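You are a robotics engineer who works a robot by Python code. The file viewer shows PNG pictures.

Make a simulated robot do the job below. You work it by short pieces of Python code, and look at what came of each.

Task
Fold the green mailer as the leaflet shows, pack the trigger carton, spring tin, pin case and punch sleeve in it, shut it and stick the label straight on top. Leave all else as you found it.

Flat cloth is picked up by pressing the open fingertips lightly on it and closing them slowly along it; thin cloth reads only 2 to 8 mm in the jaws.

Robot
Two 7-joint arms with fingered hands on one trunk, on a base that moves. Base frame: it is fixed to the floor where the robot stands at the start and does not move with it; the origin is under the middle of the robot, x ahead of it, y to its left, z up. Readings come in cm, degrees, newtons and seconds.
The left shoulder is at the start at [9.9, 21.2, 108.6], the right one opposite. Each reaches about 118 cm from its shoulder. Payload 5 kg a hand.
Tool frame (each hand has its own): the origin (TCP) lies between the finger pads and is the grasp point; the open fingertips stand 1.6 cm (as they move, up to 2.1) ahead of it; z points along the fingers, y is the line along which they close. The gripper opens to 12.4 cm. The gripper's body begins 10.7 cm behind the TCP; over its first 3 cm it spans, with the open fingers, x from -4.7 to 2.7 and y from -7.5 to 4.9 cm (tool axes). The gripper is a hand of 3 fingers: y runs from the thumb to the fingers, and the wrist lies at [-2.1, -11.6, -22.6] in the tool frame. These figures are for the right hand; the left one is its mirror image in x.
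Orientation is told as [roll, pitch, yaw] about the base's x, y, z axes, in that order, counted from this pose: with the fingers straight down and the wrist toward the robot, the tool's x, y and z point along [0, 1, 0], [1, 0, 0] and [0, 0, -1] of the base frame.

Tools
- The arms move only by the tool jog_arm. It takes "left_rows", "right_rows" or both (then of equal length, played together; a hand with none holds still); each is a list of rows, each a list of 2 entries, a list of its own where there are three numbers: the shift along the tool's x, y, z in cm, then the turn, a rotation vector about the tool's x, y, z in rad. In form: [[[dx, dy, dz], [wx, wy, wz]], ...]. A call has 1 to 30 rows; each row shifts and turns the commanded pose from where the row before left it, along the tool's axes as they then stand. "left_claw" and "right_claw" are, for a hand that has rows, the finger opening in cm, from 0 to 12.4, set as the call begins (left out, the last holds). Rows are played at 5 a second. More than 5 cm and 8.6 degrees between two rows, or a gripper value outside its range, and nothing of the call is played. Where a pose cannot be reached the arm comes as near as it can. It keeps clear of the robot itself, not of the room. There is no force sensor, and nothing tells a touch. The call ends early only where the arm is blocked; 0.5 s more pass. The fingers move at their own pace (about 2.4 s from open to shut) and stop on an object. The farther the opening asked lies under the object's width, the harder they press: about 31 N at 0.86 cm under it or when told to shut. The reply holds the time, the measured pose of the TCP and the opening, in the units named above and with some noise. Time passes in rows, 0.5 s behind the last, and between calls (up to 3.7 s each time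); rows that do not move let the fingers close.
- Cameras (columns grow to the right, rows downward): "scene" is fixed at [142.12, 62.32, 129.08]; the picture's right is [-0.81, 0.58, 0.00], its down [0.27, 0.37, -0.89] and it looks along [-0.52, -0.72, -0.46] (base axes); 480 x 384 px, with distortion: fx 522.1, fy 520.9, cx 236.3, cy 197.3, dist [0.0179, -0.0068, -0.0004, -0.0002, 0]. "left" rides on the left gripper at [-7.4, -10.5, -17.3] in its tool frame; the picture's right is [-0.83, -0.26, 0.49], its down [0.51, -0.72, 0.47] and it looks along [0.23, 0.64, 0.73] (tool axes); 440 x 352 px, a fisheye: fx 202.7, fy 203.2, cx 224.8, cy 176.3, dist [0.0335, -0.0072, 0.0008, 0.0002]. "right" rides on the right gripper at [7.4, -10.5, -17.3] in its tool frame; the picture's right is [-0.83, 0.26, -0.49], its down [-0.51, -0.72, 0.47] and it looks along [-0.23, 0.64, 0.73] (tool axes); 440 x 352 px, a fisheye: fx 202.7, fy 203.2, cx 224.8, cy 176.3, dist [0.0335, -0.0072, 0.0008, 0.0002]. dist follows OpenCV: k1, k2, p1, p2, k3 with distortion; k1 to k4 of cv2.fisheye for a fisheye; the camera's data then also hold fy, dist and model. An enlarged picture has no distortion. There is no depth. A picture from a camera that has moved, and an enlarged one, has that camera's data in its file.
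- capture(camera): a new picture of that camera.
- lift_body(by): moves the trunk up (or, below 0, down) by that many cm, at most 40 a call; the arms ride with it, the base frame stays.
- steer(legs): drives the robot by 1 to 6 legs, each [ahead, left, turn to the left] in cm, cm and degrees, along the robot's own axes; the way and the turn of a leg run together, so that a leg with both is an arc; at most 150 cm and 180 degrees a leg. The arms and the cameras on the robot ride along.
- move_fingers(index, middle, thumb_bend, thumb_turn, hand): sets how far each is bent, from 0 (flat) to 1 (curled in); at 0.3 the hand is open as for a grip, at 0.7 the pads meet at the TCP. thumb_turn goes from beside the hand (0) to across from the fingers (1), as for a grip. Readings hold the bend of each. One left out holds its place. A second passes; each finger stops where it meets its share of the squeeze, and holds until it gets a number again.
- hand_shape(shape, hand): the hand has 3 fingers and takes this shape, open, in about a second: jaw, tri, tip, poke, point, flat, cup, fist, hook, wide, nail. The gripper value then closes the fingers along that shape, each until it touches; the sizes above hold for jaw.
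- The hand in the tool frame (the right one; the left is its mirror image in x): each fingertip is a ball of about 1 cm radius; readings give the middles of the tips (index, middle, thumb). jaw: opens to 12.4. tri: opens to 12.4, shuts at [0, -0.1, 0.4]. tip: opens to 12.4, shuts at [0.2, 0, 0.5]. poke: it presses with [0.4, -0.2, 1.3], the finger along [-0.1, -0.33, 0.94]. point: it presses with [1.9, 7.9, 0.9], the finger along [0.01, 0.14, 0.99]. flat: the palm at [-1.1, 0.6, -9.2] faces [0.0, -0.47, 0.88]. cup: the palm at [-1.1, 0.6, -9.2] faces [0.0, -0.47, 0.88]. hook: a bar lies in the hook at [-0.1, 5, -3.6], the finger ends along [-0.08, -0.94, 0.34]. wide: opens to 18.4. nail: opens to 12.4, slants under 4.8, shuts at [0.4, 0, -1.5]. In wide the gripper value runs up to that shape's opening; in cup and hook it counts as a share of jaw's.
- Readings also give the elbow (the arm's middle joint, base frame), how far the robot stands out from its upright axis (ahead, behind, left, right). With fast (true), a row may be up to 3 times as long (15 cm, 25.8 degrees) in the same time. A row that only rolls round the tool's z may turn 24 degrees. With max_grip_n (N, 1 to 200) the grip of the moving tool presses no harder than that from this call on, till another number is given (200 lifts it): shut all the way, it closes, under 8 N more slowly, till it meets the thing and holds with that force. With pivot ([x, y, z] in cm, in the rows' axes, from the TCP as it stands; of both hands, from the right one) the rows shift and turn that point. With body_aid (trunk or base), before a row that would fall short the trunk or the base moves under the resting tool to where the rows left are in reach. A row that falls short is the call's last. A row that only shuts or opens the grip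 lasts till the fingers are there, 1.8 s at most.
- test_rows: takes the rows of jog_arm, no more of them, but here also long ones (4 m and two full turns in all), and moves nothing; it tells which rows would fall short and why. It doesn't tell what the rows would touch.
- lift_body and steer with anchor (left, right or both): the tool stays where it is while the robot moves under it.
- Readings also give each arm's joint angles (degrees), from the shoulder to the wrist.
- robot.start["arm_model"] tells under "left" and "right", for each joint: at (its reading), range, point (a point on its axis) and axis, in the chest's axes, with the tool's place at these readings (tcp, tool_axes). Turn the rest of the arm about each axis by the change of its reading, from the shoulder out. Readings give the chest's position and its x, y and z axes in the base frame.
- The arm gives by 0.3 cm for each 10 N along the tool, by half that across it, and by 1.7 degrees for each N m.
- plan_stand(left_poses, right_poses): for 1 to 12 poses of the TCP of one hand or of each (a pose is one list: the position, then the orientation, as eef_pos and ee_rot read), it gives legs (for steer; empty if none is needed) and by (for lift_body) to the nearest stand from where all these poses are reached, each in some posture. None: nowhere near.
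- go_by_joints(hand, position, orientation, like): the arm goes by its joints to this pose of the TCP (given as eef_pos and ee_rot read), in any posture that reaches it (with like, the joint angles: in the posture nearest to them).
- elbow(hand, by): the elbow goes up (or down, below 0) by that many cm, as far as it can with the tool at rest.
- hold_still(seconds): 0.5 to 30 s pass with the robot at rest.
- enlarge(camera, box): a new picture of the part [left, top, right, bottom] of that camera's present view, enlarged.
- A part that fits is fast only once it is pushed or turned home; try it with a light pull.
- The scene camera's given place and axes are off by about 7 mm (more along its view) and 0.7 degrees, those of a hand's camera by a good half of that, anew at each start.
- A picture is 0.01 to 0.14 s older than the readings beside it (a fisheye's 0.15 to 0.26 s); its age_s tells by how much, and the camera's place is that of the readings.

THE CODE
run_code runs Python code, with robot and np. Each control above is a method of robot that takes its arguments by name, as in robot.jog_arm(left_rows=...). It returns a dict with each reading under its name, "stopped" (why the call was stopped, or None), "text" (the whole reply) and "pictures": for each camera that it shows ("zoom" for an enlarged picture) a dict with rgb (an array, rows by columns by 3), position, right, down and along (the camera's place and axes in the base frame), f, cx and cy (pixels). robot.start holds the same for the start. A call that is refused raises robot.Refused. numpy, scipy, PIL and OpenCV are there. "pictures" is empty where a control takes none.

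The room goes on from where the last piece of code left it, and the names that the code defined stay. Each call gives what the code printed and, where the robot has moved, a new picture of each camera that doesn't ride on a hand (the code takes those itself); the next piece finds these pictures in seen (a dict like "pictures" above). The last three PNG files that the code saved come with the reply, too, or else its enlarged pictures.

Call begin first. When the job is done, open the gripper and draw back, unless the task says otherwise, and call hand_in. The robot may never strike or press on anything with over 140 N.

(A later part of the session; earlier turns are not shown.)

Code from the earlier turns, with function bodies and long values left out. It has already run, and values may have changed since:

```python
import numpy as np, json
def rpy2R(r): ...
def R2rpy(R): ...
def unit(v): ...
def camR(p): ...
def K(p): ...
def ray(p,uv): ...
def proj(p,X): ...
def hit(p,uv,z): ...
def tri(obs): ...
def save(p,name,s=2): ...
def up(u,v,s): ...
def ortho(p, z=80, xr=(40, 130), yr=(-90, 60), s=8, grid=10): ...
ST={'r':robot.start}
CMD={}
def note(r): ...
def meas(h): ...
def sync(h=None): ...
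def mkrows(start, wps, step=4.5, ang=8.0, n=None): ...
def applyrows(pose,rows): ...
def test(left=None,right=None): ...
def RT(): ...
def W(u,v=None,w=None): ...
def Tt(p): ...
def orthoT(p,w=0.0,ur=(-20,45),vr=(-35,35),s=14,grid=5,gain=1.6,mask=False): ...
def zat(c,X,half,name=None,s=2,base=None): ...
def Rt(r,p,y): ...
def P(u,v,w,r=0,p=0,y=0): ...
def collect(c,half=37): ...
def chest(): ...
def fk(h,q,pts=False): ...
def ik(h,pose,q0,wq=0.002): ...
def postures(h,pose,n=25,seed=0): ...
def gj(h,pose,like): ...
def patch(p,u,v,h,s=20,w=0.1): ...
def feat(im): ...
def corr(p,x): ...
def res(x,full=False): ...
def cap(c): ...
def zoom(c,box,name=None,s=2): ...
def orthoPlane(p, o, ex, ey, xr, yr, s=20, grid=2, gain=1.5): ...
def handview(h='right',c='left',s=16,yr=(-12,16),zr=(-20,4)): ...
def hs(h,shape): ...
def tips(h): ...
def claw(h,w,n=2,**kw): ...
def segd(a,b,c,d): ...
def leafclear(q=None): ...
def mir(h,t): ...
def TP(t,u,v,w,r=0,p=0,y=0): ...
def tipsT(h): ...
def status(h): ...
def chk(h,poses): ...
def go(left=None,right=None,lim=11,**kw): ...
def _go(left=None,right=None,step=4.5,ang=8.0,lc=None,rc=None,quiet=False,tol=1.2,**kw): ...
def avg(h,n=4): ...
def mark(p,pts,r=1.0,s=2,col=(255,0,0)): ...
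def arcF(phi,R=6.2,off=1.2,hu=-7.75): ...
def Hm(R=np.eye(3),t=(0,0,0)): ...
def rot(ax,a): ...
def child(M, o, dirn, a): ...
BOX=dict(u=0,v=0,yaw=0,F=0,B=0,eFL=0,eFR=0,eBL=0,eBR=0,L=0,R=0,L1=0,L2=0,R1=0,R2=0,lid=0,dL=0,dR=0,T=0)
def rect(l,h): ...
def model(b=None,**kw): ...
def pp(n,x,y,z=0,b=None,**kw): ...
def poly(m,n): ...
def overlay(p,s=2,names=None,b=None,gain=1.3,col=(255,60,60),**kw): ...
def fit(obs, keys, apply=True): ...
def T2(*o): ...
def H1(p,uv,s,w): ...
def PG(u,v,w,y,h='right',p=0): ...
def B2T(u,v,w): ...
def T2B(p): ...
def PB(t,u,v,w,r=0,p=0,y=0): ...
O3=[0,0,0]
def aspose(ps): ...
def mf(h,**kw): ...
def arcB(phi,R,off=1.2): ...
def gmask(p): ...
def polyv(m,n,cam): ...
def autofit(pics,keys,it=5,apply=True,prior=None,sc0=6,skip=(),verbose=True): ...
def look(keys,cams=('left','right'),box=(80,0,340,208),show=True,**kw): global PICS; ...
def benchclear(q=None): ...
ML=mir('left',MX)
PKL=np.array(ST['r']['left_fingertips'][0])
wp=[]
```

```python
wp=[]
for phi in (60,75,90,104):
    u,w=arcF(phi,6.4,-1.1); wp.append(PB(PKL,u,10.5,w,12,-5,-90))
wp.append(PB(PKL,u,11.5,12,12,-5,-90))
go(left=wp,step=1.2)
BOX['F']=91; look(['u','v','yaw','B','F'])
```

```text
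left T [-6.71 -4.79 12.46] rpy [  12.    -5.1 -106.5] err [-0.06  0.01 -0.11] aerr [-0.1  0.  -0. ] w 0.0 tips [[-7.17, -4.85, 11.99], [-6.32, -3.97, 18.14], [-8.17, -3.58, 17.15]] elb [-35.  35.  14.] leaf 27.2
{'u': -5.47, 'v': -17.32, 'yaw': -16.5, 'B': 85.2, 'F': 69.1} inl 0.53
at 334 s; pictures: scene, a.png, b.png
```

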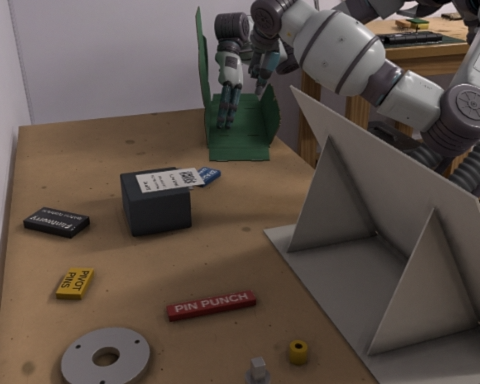

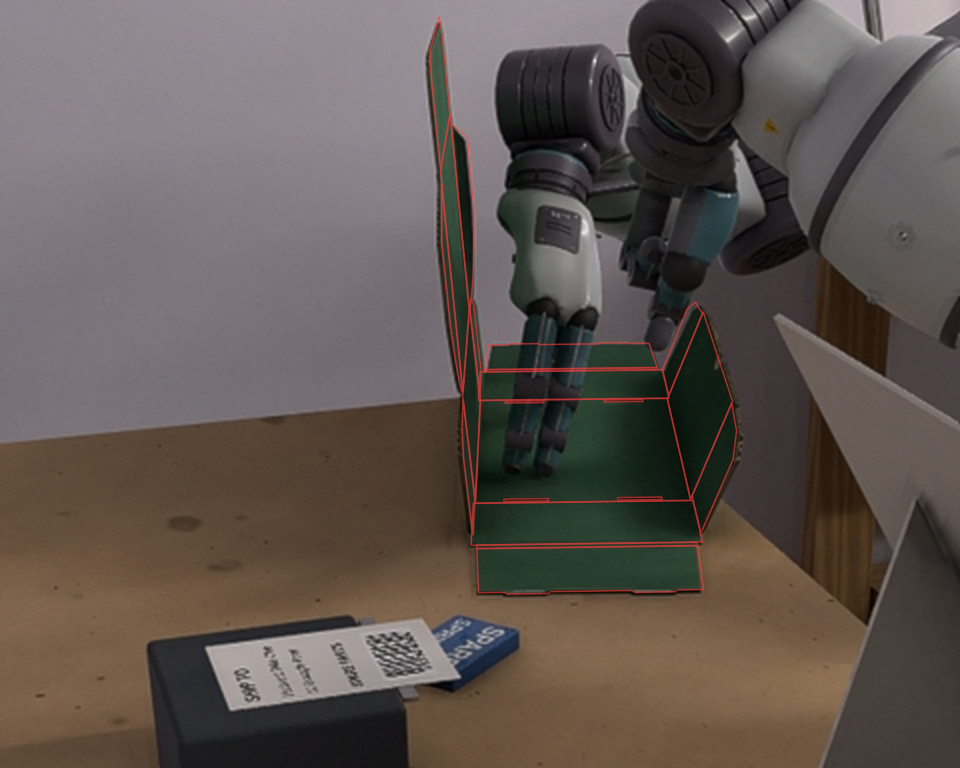

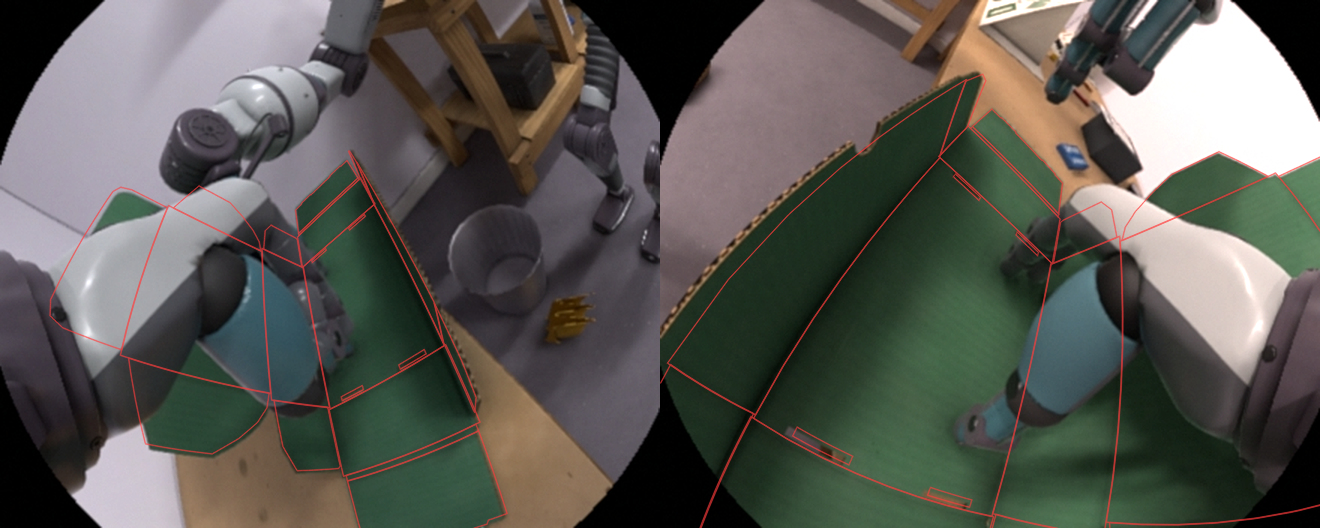

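```python
go(left=[P(-20,8,14,0,-5,-80)])
hs('left','flat'); note(robot.hold_still(seconds=0.5))
go(left=[PB(ML,-16,5,10,0,-15,-55),PB(ML,-14.5,1.5,4.5,0,-15,-55)],step=3)
wp=[]
for phi in (65,75,85,95,105,115,123,129):
    u,w=arcF(phi,6.0); wp.append(PB(ML,u,1.5,w,0,-15,-55))
go(left=wp,step=1.2)
BOX['F']=124; look(['u','v','yaw','B','F'],show=False)
wp=[]
for phi in (110,95,80):
    u,w=arcF(phi,6.0); wp.append(PB(ML,u,1.5,w,0,-15,-55))
wp.append(PB(ML,-13,5,9,0,-15,-55))
go(left=wp,step=1.5)
BOX['F']=90; look(['u','v','yaw','B','F'])
```

```text
left T [-20.12   8.    13.98] rpy [  0.1  -4.8 -79.9] err [-0.12 -0.   -0.02] aerr [ 0.2 -0.1  0.1] w 0.0 tips [[-20.6, 7.74, 13.61], [-18.97, 9.07, 19.51], [-20.98, 8.61, 18.93]] elb [-50.  50.  18.] leaf 32.0
left T [-24.25  -0.83  -1.31] rpy [ -0.1 -15.  -71.4] err [-0.16  0.   -0.04] aerr [-0.   0.1  0.1] w 0.0 tips [[-22.31, -11.11, 4.18], [-18.98, -11.75, 4.41], [-27.39, -7.31, 6.11]] elb [-57.  48.  10.] leaf 33.8
left T [-15.06  -3.59  -0.22] rpy [  0.2 -15.3 -72.2] err [-0.17 -0.03  0.03] aerr [-0.2 -0.3 -0.6] w 0.0 tips [[-13.29, -13.87, 5.32], [-10.0, -14.68, 5.75], [-18.34, -10.01, 7.2]] elb [-49.  43.   7.] leaf 29.6
{'u': -5.51, 'v': -17.4, 'yaw': -16.6, 'B': 85.0, 'F': 125.0} inl 0.59
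left T [-21.72   2.02   3.31] rpy [ -0.1 -15.1 -71.5] err [-0.02 -0.01  0.08] aerr [-0.1  0.1  0. ] w 0.0 tips [[-19.8, -8.25, 8.82], [-16.47, -8.92, 9.03], [-24.88, -4.44, 10.74]] elb [-56.  49.  13.] leaf 32.2
{'u': -5.4, 'v': -17.34, 'yaw': -16.6, 'B': 85.2, 'F': 81.1} inl 0.54
at 352 s; pictures: scene, a.png, b.png
```

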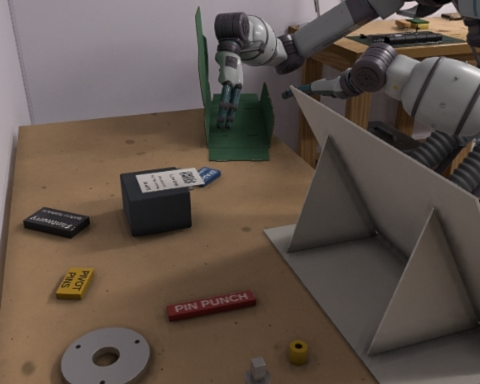

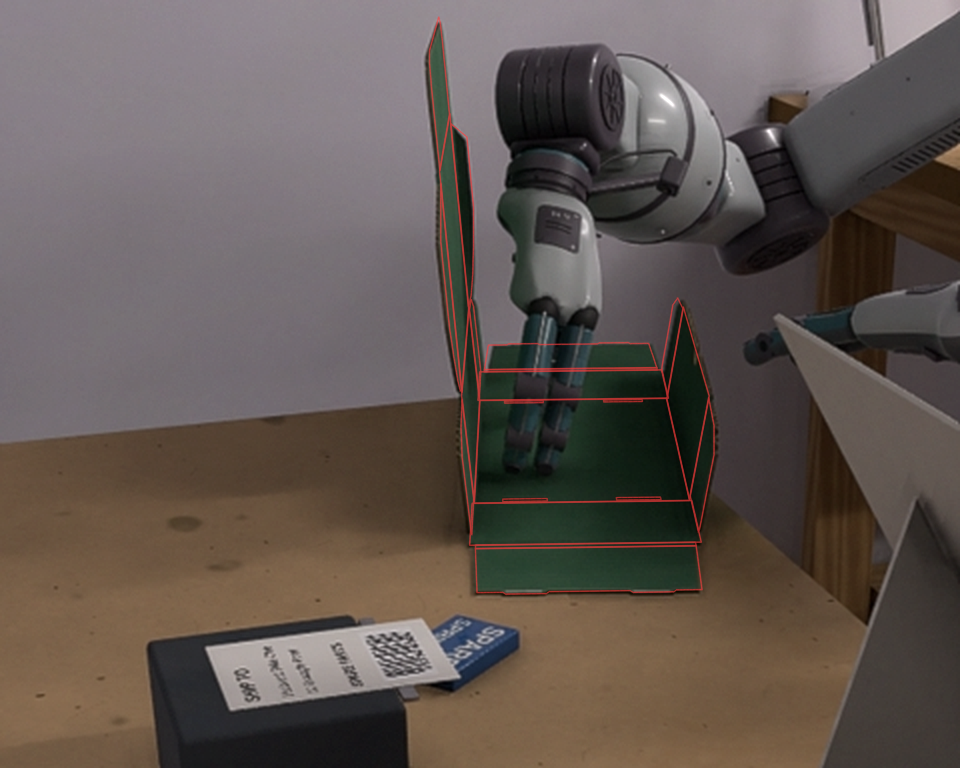

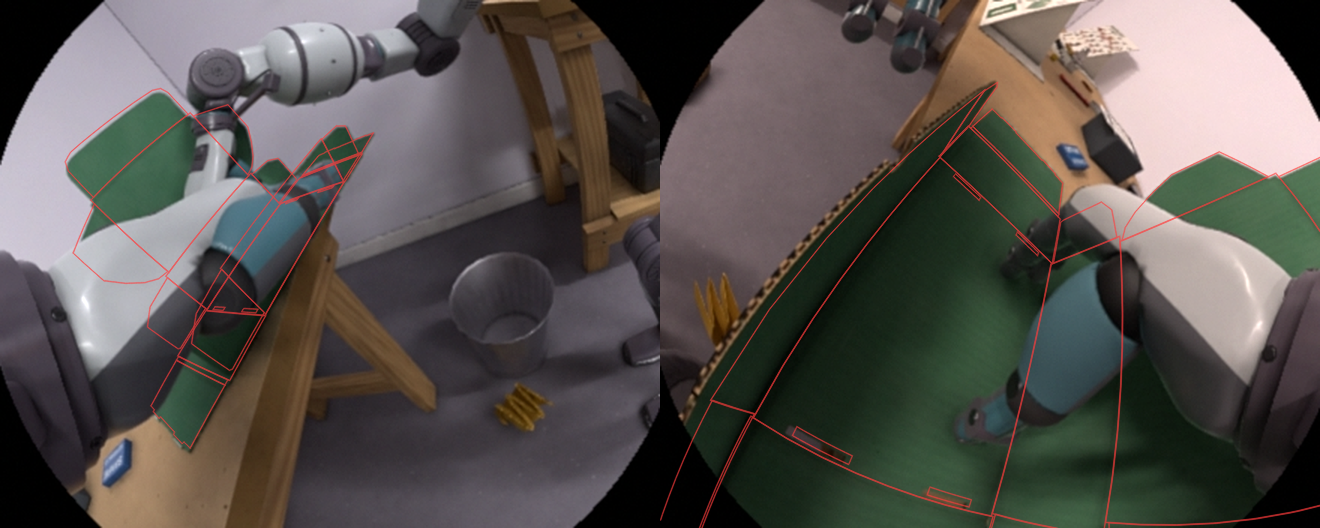

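```python
wp=[PB(ML,-12,1.5,5.8,0,-15,-55)]
for phi in (80,95,105,115,123,129):
    u,w=arcF(phi,6.0); wp.append(PB(ML,u,1.5,w,0,-15,-55))
go(left=wp,step=1.5)
note(robot.hold_still(seconds=4))
wp=[]
for phi in (110,95,80):
    u,w=arcF(phi,6.0); wp.append(PB(ML,u,1.5,w,0,-15,-55))
wp.append(PB(ML,-13,5,9,0,-15,-55))
go(left=wp,step=1.5)
BOX['F']=88; look(['u','v','yaw','B','F'])
```

```text
left T [-14.9   -3.65  -0.11] rpy [  0.2 -15.3 -72.1] err [-0.09 -0.09  0.14] aerr [-0.2 -0.3 -0.5] w 0.0 tips [[-13.1, -13.93, 5.43], [-9.92, -14.69, 5.67], [-18.16, -10.08, 7.31]] elb [-49.  43.   8.] leaf 29.6
left T [-21.56   2.02   3.37] rpy [ -0.1 -15.1 -71.4] err [ 0.01 -0.08  0.14] aerr [-0.1  0.1  0.2] w 0.0 tips [[-19.62, -8.25, 8.88], [-16.36, -8.73, 9.07], [-24.71, -4.45, 10.8]] elb [-56.  49.  13.] leaf 32.2
{'u': -5.43, 'v': -17.38, 'yaw': -16.6, 'B': 85.2, 'F': 87.2} inl 0.53
at 366 s; pictures: scene, a.png, b.png
```

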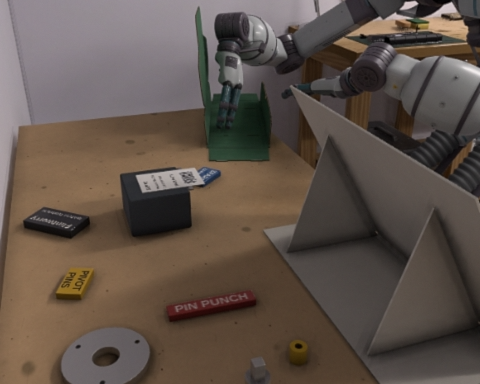

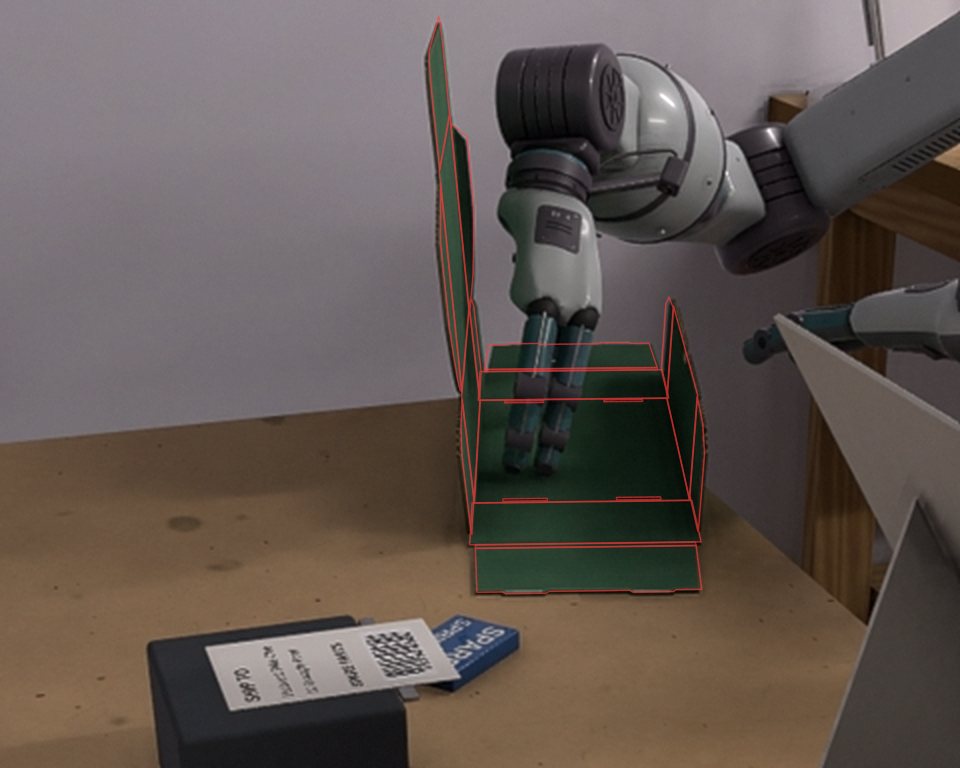

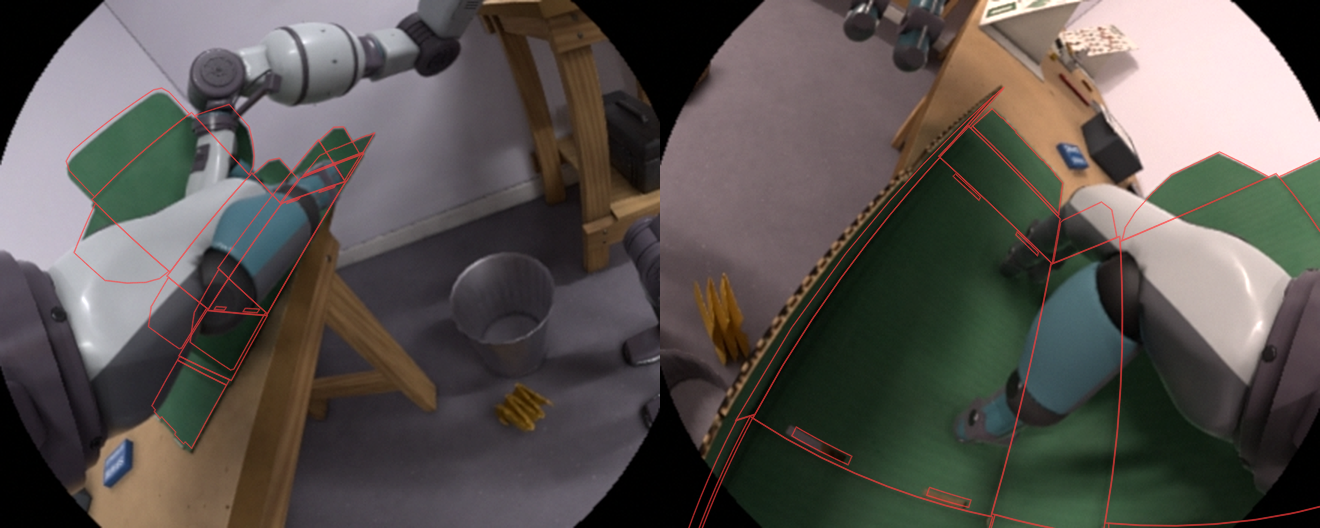

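```python
go(right=PB(O3,3.3,0,3.5,-12,-1.5,90),step=1.5)
go(right=PB(O3,2.0,-5.5,3.0,-8,-1.0,90),left=P(-18,10,12,0,-10,-85),step=2.5)
go(right=PB(O3,2.0,-5.5,1.25,-8,-1.0,90),step=0.6)
hs('left','point'); note(robot.hold_still(seconds=1)); tips('left')
PTL=np.array(ST['r']['left_fingertips'][0])
EY={'eFL':1,'eBL':-1,'eFR':-1,'eBR':1}
def earpt(n,a,r=5.8,h=4.0,off=1.25): return pp(n,r,EY[n]*h,-off,**{n:a})
def earpose(n,a,t,yaw,pitch=-20,**kw): return TP(t,*earpt(n,a,**kw),0,pitch,yaw+BOX['yaw'])
chk('left',[earpose('eFL',-10,PTL,-80),earpose('eFL',130,PTL,-80),earpose('eBL',-10,PTL,-75),earpose('eBL',130,PTL,-75)])
print(earpt('eBL',-10),earpt('eFL',-10))
```

```text
right T [ -2.37 -18.3    3.47] rpy [-12.1  -1.6  73.7] err [-0.1   0.02 -0.03] aerr [ 0.1 -0.1  0.3] w 11.86 tips [[-1.23, -11.59, 2.99], [1.3, -11.9, 3.63], [-4.44, -25.14, 3.05]] elb [-37. -58.   9.] 
left T [-17.96   9.98  12.21] rpy [ -0.1 -10.1 -84.9] err [ 0.04 -0.02  0.21] aerr [-0.1  0.1  0.1] w 0.0 tips [[-18.44, -0.9, 16.8], [-15.38, -2.14, 16.86], [-22.48, 3.79, 19.17]] elb [-51.  50.  17.] leaf 26.6
right T [ -5.14 -23.1    2.76] rpy [-8.  -0.9 73.3] err [-0.05  0.12 -0.24] aerr [-0.1  0.  -0.1] w 12.09 tips [[-3.88, -16.1, 2.31], [-1.43, -16.71, 2.71], [-7.23, -29.98, 2.47]] elb [-40. -62.  10.] 
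right T [ -4.92 -23.19   1.61] rpy [-8.2 -1.1 73.3] err [0.17 0.03 0.36] aerr [ 0.  -0.2 -0.1] w 12.09 tips [[-3.52, -16.15, 1.24], [-1.21, -16.8, 1.59], [-6.85, -30.22, 1.34]] elb [-41. -62.   9.] 
left point 0.0 [0.28, 1.0, 1.0, 0.86] [[-1.83, 7.33, 0.29], [1.34, -0.72, -6.82], [-2.32, 3.77, -3.21]]
left e 0.0 [ 72.  44. -32.  90. 109. -85. -69.] margin 30.0 elb [-44.  41.  10.] 14.4
left e 0.0 [ 78.  34. -37.  85. 103. -82. -65.] margin 33.0 elb [-38.  34.   9.] 20.5
left e 0.0 [ 92.  25. -39.  53. 101. -87. -78.] margin 28.0 elb [-30.  28.  15.] 17.8
left e 0.0 [ 81.  31. -38.  79. 101. -80. -64.] margin 35.0 elb [-36.  32.  10.] 20.9
[ 9.41 -3.78  3.98] [-10.23   2.09   4.07]
at 374 s; pictures: scene
```

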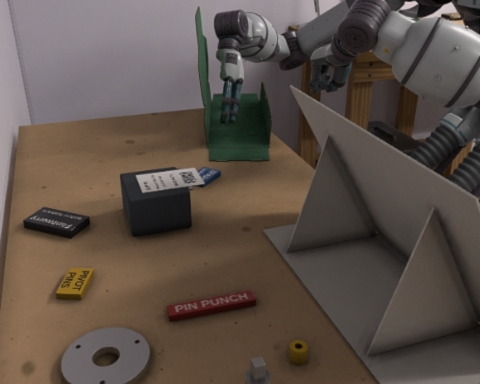

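```python
def foldear(h,n,t,yaw,amax,a0=-12,hold=4,pitch=-20,approach=True,back=(110,90,72)):
    k={h:None}
    if approach:
        p,R=earpose(n,a0,t,yaw,pitch); outv=B2T(0,1 if h=='left' else -1,0)-B2T(0,0,0)
        go(**{h:[(p+RT()@(outv*5+[0,0,6]),R),(p+RT()@(outv*4),R),(p,R)]},step=3,quiet=True)
    wp=[earpose(n,a,t,yaw,pitch) for a in list(range(a0+12,amax,13))+[amax]]
    go(**{h:wp},step=1.5)
    note(robot.hold_still(seconds=hold))
    global SB; SB=zoom('scene',(150,40,330,184))
    wp=[earpose(n,a,t,yaw,pitch) for a in back]
    p,R=wp[-1]; wp.append((p+RT()@(B2T(0,3 if h=='left' else -3,2)-B2T(0,0,0)),R))
    go(**{h:wp},step=1.6)
foldear('left','eFL',PTL,-80,132)
BOX['eFL']=88; look(['eFL','F'],box=(150,40,330,184))
save(np.hstack([overlay(SB,1.4,eFL=128),overlay(PICS[0],1.4)]),'a',1)
```

```text
Traceback (most recent call last):
  File "code65", line 14, in <module>
    foldear('left','eFL',PTL,-80,132)
    ~~~~~~~^^^^^^^^^^^^^^^^^^^^^^^^^^
  File "code65", line 6, in foldear
    go(**{h:[(p+RT()@(outv*5+[0,0,6]),R),(p+RT()@(outv*4),R),(p,R)]},step=3,quiet=True)
    ~~^^^^^^^^^^^^^^^^^^^^^^^^^^^^^^^^^^^^^^^^^^^^^^^^^^^^^^^^^^^^^^^^^^^^^^^^^^^^^^^^^
  File "code23", line 15, in go
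    if mn<lim: raise Exception('leaflet clearance %.1f'%mn)
               ^^^^^^^^^^^^^^^^^^^^^^^^^^^^^^^^^^^^^^^^^^^^
Exception: leaflet clearance 10.9
at 374 s; pictures: none, as the robot has not moved
```

```python
def foldear(h,n,t,yaw,amax,a0=-12,hold=4,pitch=-20,approach=True,back=(110,90,72)):
    outv=B2T(0,1 if h=='left' else -1,0)-B2T(0,0,0)
    if approach:
        p,R=earpose(n,a0,t,yaw,pitch)
        go(**{h:[(p+RT()@(outv*3+[0,0,7]),R),(p+RT()@(outv*3),R),(p,R)]},step=3,quiet=True)
    wp=[earpose(n,a,t,yaw,pitch) for a in list(range(a0+12,amax,13))+[amax]]
    go(**{h:wp},step=1.5)
    note(robot.hold_still(seconds=hold))
    global SB; SB=zoom('scene',(150,40,330,184))
    wp=[earpose(n,a,t,yaw,pitch) for a in back]
    p,R=wp[-1]; wp.append((p+RT()@(outv*2+[0,0,2]),R))
    go(**{h:wp},step=1.6)
foldear('left','eFL',PTL,-66,132)
BOX['eFL']=88; look(['eFL','F'],box=(150,40,330,184))
save(np.hstack([overlay(SB,1.4,eFL=128),overlay(PICS[0],1.4)]),'a',1)
```

```text
left T [-4.59 -0.92  2.31] rpy [  0.2 -20.2 -82.8] err [0.07 0.03 0.12] aerr [-0.2 -0.2 -0.1] w 11.91 tips [[-5.52, -8.24, 4.87], [-3.56, 2.34, 8.63], [-6.6, -3.62, 6.62]] elb [-43.  38.   8.] leaf 21.7
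left T [-2.46  6.66  4.09] rpy [  0.2 -19.9 -82.6] err [-0.05  0.01 -0.1 ] aerr [ 0.1 -0.2  0.1] w 11.91 tips [[-3.38, -0.76, 6.73], [-1.43, 9.89, 10.43], [-4.46, 3.93, 8.38]] elb [-43.  41.  11.] leaf 16.0
{'eFL': 91.2, 'F': 100.8} inl 0.17
at 387 s; pictures: scene, b.png, a.png
```

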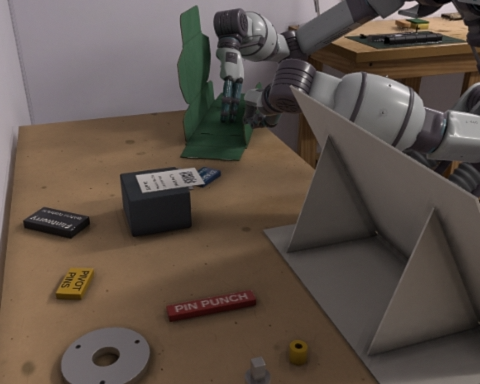

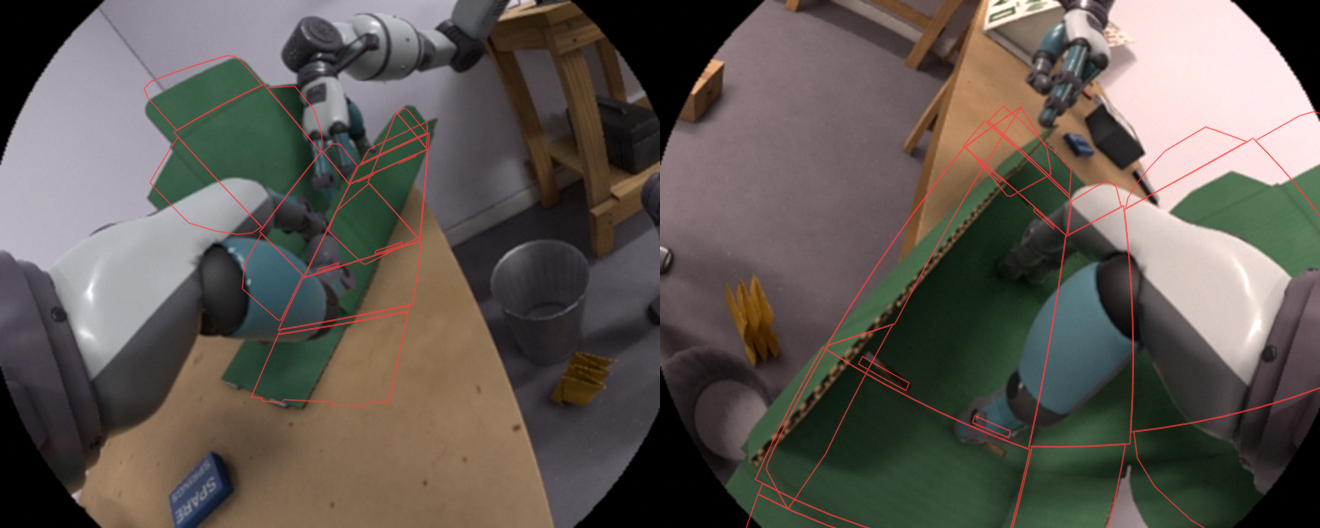

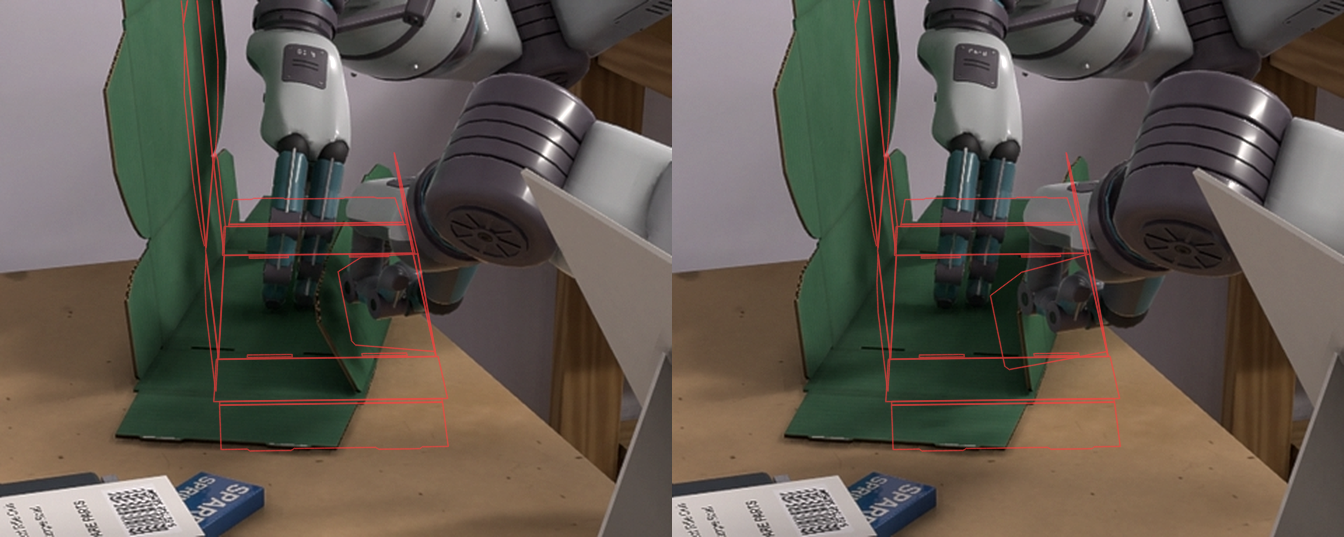

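```python
pL=Tt(CMD['left'][0])
go(left=[(W(pL+[-5,1,2]),None),P(-12,12,12,0,-10,-70)],step=2)
BOX.update(u=-4.1,v=-17.4,yaw=-30,eFL=10,F=90)
look(['u','v','yaw','B','F','eFL','L'],box=(150,20,330,184),sc0=12,it=7)
```

```text
left T [-12.06  12.15  12.04] rpy [  0.   -9.9 -70.1] err [-0.06  0.15  0.04] aerr [ 0.1  0.  -0.1] w 11.91 tips [[-11.21, 4.33, 13.42], [-11.34, 14.45, 18.81], [-13.17, 8.39, 15.85]] elb [-50.  50.  17.] leaf 24.1
{'u': -3.54, 'v': -18.76, 'yaw': -26.7, 'B': 84.6, 'F': 156.7, 'eFL': 10.0, 'L': 0.2} inl 0.63
at 393 s; pictures: scene, a.png, b.png
```

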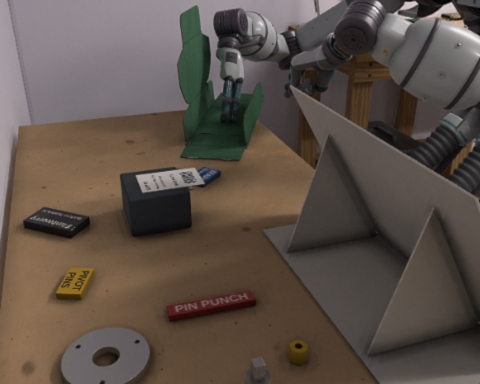

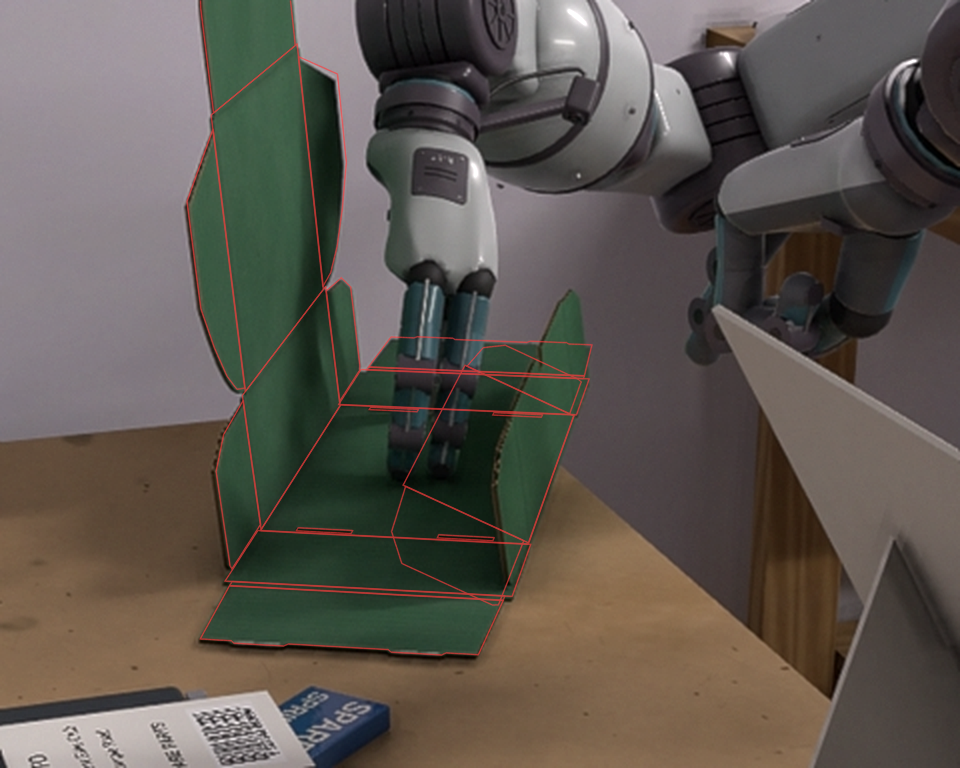

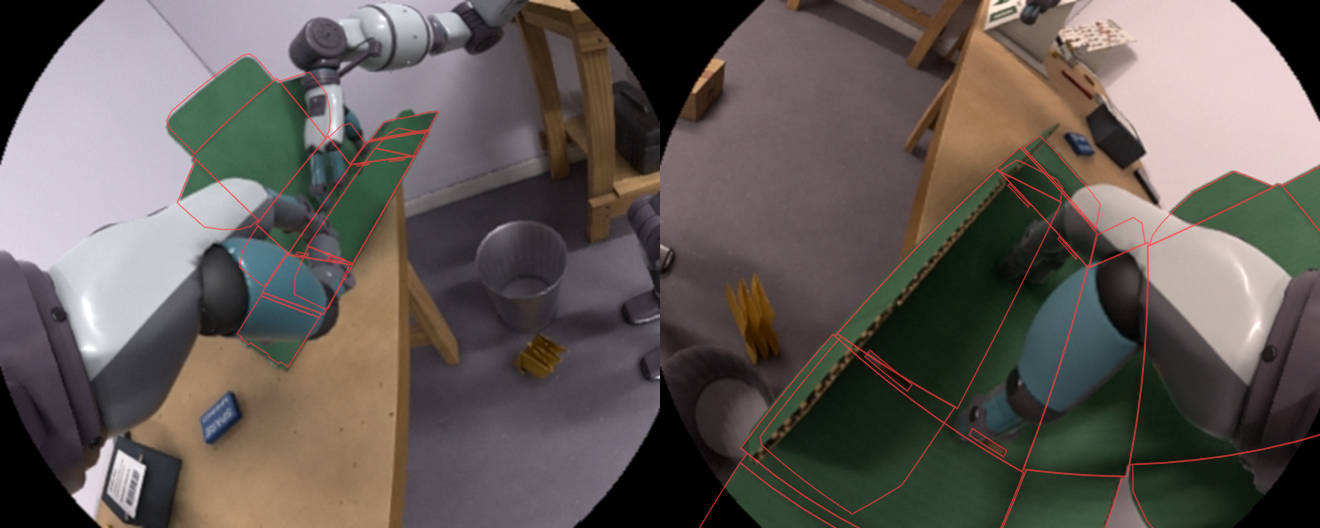

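```python
BOX.update(F=95,eFL=5); s1=PICS[0]
fit([(s1,(541,345),2,'F',(7.8,11.8)),(s1,(571,290),2,'eFR',(7.37,-6.0)),(s1,(506,583),2,'eFL',(7.37,0.6)),(s1,(492,484),2,'eFL',(7.37,6.0))],['F','eFL'])
z=zat('scene',W(pp('eFL',4,3)),32); save(overlay(z),'a',1); save(overlay(PICS[2]),'b',1)
```

```text
{'F': np.float64(105.45), 'eFL': np.float64(-1.67)} [  1.  -22.5  -4.    3.5   3.   -1.9  -3.1   1. ]
at 395 s; pictures: a.png, b.png
```

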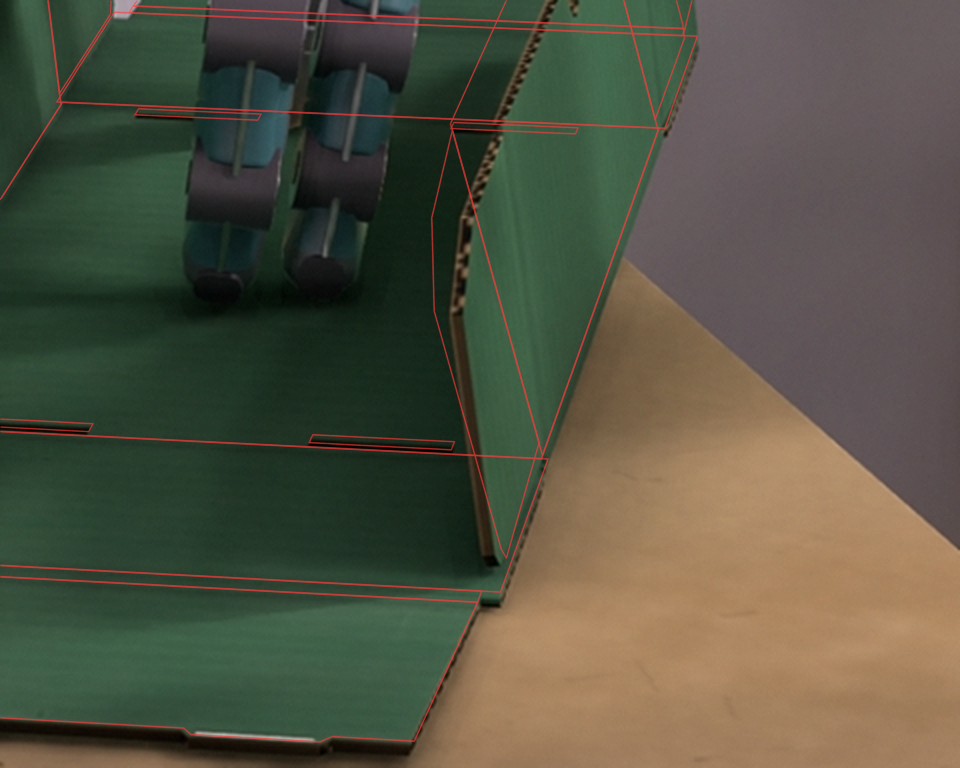

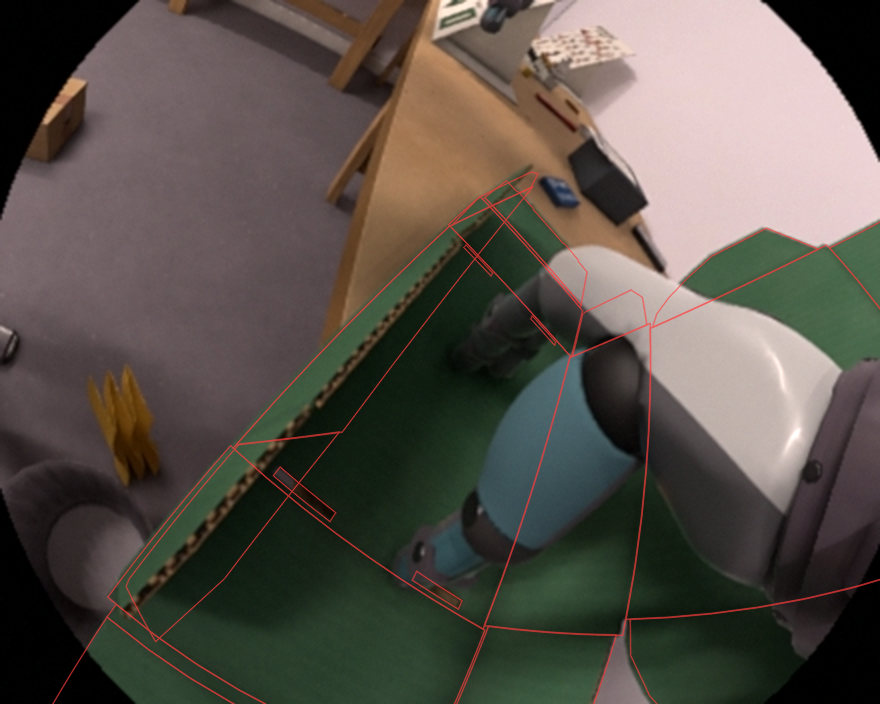

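```python
BOX.update(F=97,eFL=4)
pR=Tt(CMD['right'][0]); Rr=CMD['right'][1]
go(right=(W(pR+[0,0,3]),Rr),step=1.5)
go(right=PB(O3,1.5,-4,5,-8,0,90),step=2,ang=4)
hs('right','wide'); claw('right',15,4); tips('right')
go(right=PB(O3,1.5,-4,4,-8,0,90),step=2,ang=4)
look(None,cams=('left',),box=(150,20,330,184))
```

```text
right T [ -5.14 -23.32   4.11] rpy [-8.  -0.9 73.3] err [-0.05 -0.1  -0.14] aerr [-0.1  0.  -0.1] w 12.08 tips [[-3.98, -16.47, 3.62], [-1.4, -16.94, 3.9], [-7.19, -30.29, 3.76]] elb [-40. -62.  10.] 
right T [ -3.94 -23.11   4.99] rpy [-7.8  0.1 63.1] err [ 0.07 -0.1  -0.01] aerr [ 0.   0.2 -0.2] w 12.01 tips [[-1.4, -16.45, 4.44], [0.87, -17.49, 4.65], [-7.19, -29.61, 4.77]] elb [-39. -61.  10.] 
right wide 14.87 [0.25, 0.25, 0.0, 1.0] [[0.96, 8.34, -0.39], [-1.69, 8.52, -0.26], [-0.04, -8.47, -0.45]]
right T [ -3.88 -23.05   3.99] rpy [-7.7  0.  63.2] err [ 0.12 -0.04 -0.01] aerr [ 0.1  0.3 -0.1] w 14.87 tips [[-0.81, -15.12, 4.32], [1.43, -16.18, 4.47], [-7.72, -30.6, 4.44]] elb [-40. -61.  10.]
at 403 s; pictures: scene, a.png, b.png
```

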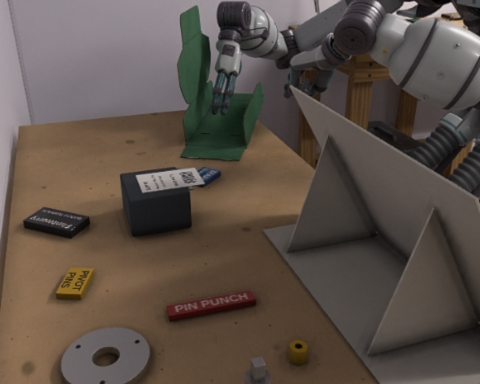

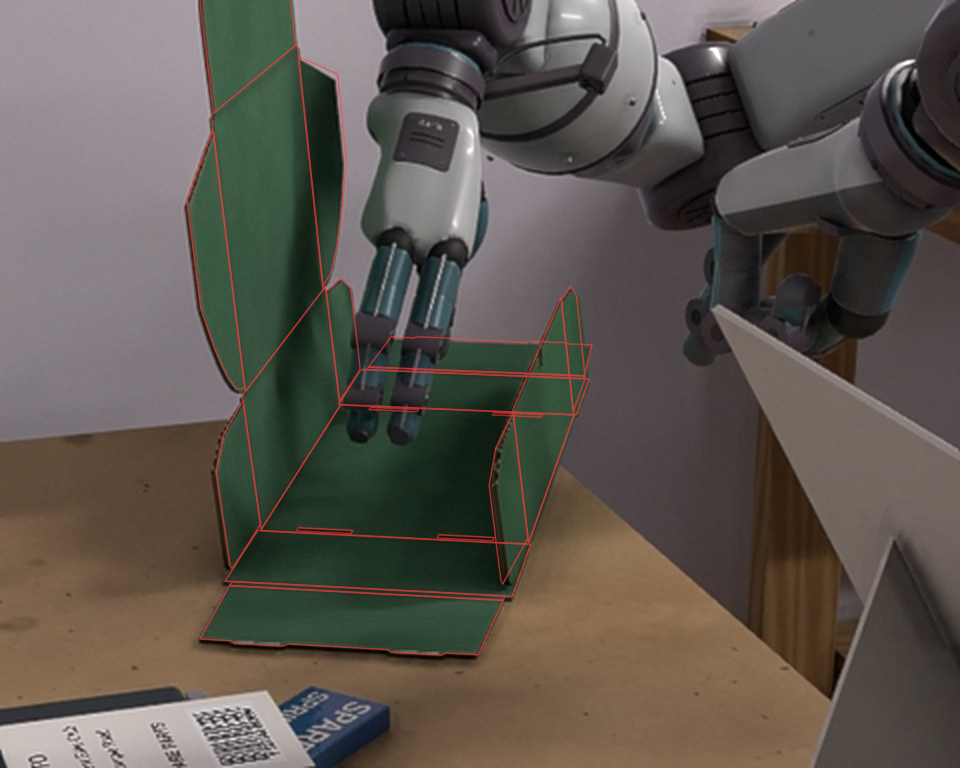

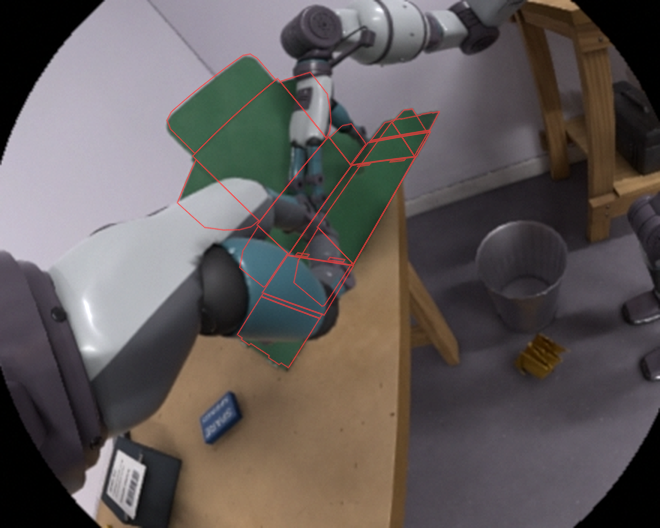

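```python
go(right=PB(O3,1.5,-4,1.2,-8,0,90),step=1)
go(right=PB(O3,1.5,-4,-0.1,-8,0,90),step=0.4,tol=2); tips('right')
PTL=np.array([-1.85,7.5,0.2])
n='eFL'; p,R=earpose(n,-10,PTL,-60); outv=B2T(0,1,0)-B2T(0,0,0)
go(left=[(p+RT()@(outv*2+[-1,0,6]),R),(p+RT()@(outv*2+[-1,0,0]),R),(p,R)],step=3)
go(left=[earpose(n,a,PTL,-60) for a in (5,18,31,44,57,70)],step=1.2)
BOX['eFL']=66; look(['u','v','yaw'],box=(150,20,330,184))
```

```text
right T [ -3.96 -23.1    0.99] rpy [-7.7  0.  63.2] err [ 0.04 -0.09 -0.21] aerr [ 0.1  0.3 -0.1] w 14.87 tips [[-0.88, -15.18, 1.32], [1.35, -16.24, 1.47], [-7.8, -30.65, 1.44]] elb [-40. -62.   9.] 
right T [ -3.88 -22.93   0.76] rpy [-8.2 -0.9 63.2] err [0.13 0.08 0.86] aerr [ 0.7 -0.6 -0.1] w 15.24 tips [[-0.87, -15.03, 1.32], [1.37, -16.02, 1.58], [-7.82, -30.62, 1.17]] elb [-41. -61.   8.] 
right wide 15.24 [0.25, 0.25, 0.0, 1.0] [[0.81, 8.42, -0.55], [-1.65, 8.55, -0.46], [-0.03, -8.63, -0.55]]
left T [-2.88  8.2   1.94] rpy [  0.1 -20.  -86.7] err [-0.09  0.05 -0.11] aerr [ 0.  -0.1  0.1] w 11.91 tips [[-4.32, 0.81, 4.63], [-1.61, 11.35, 8.27], [-5.06, 5.62, 6.24]] elb [-43.  40.  10.] leaf 14.2
left T [2.44 3.26 1.88] rpy [  0.1 -21.8 -87.8] err [-0.15  0.45  0.72] aerr [-1.8 -0.2 -1. ] w 11.91 tips [[0.85, -4.0, 4.8], [3.76, 6.6, 8.11], [0.2, 0.87, 6.26]] elb [-37.  35.  10.] leaf 16.5
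{'u': -2.45, 'v': -19.72, 'yaw': -32.1} inl 0.45
at 411 s; pictures: scene, a.png, b.png
```

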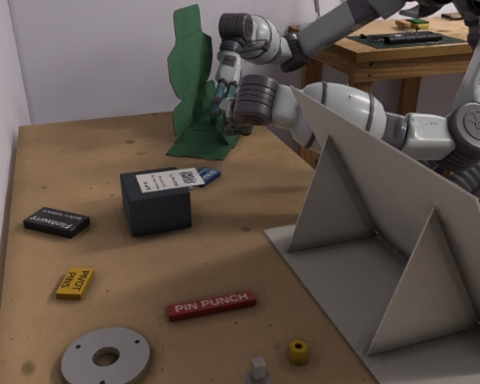

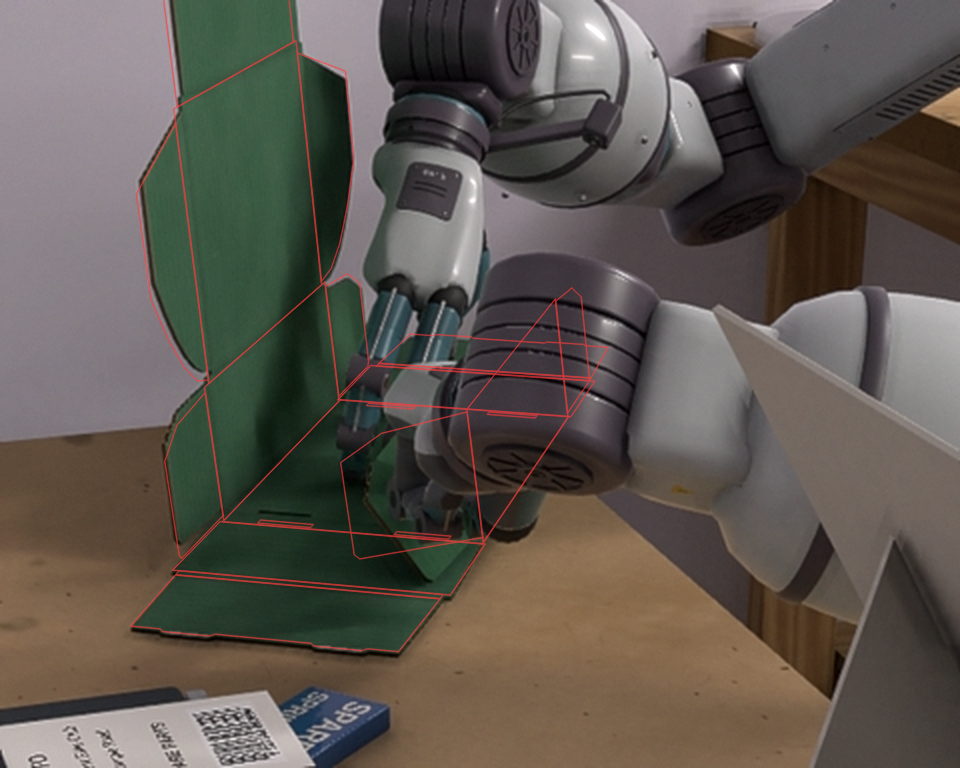

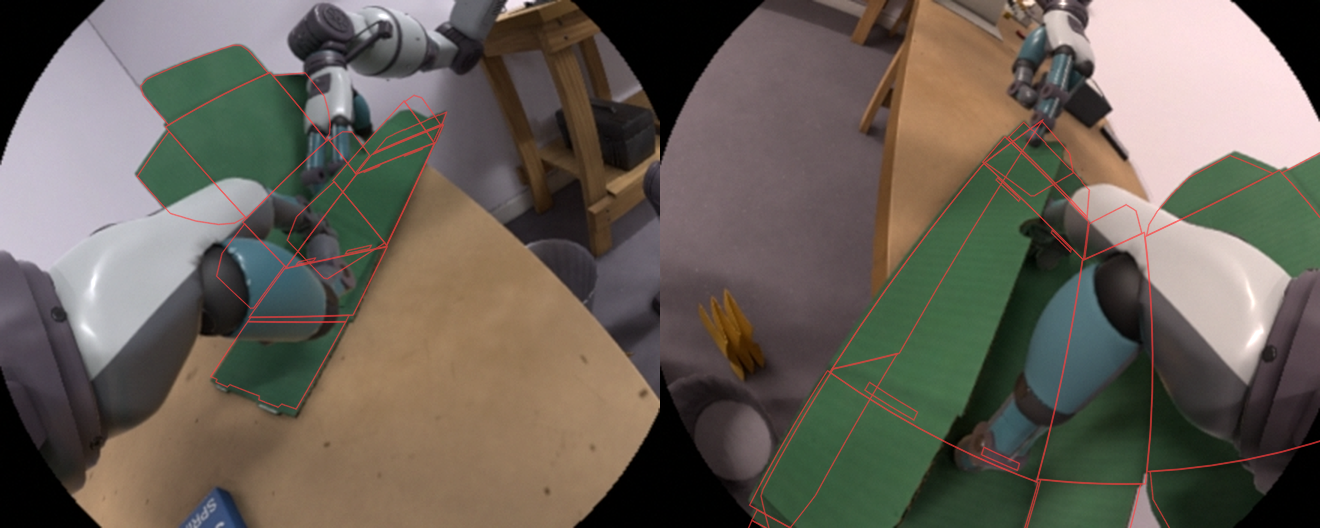

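```python
go(left=[earpose('eFL',a,PTL,-55) for a in (40,10,-15)]+[P(-12,10,12,0,-10,-70)],step=2.5,tol=2)
BOX.update(eFL=8,F=105); look(['u','v','yaw'],box=(150,20,330,184)); status('right')
```

```text
left T [-11.89  10.14  12.04] rpy [  0.   -9.9 -69.9] err [0.11 0.14 0.04] aerr [0.1 0.  0.1] w 11.91 tips [[-10.99, 2.33, 13.38], [-11.18, 12.45, 18.81], [-12.98, 6.37, 15.85]] elb [-49.  49.  17.] leaf 25.2
{'u': -2.31, 'v': -19.65, 'yaw': -32.8} inl 0.57
right T [ -3.82 -23.02   0.8 ] rpy [-8.3 -0.3 62.6] err [ 0.18 -0.01  0.9 ] aerr [ 0.1 -0.4 -0.7] w 15.14 tips [[-0.7, -15.32, 1.22], [1.51, -16.29, 1.47], [-7.69, -30.44, 1.25]] elb [-40. -61.   8.]
at 414 s; pictures: scene, a.png, b.png
```

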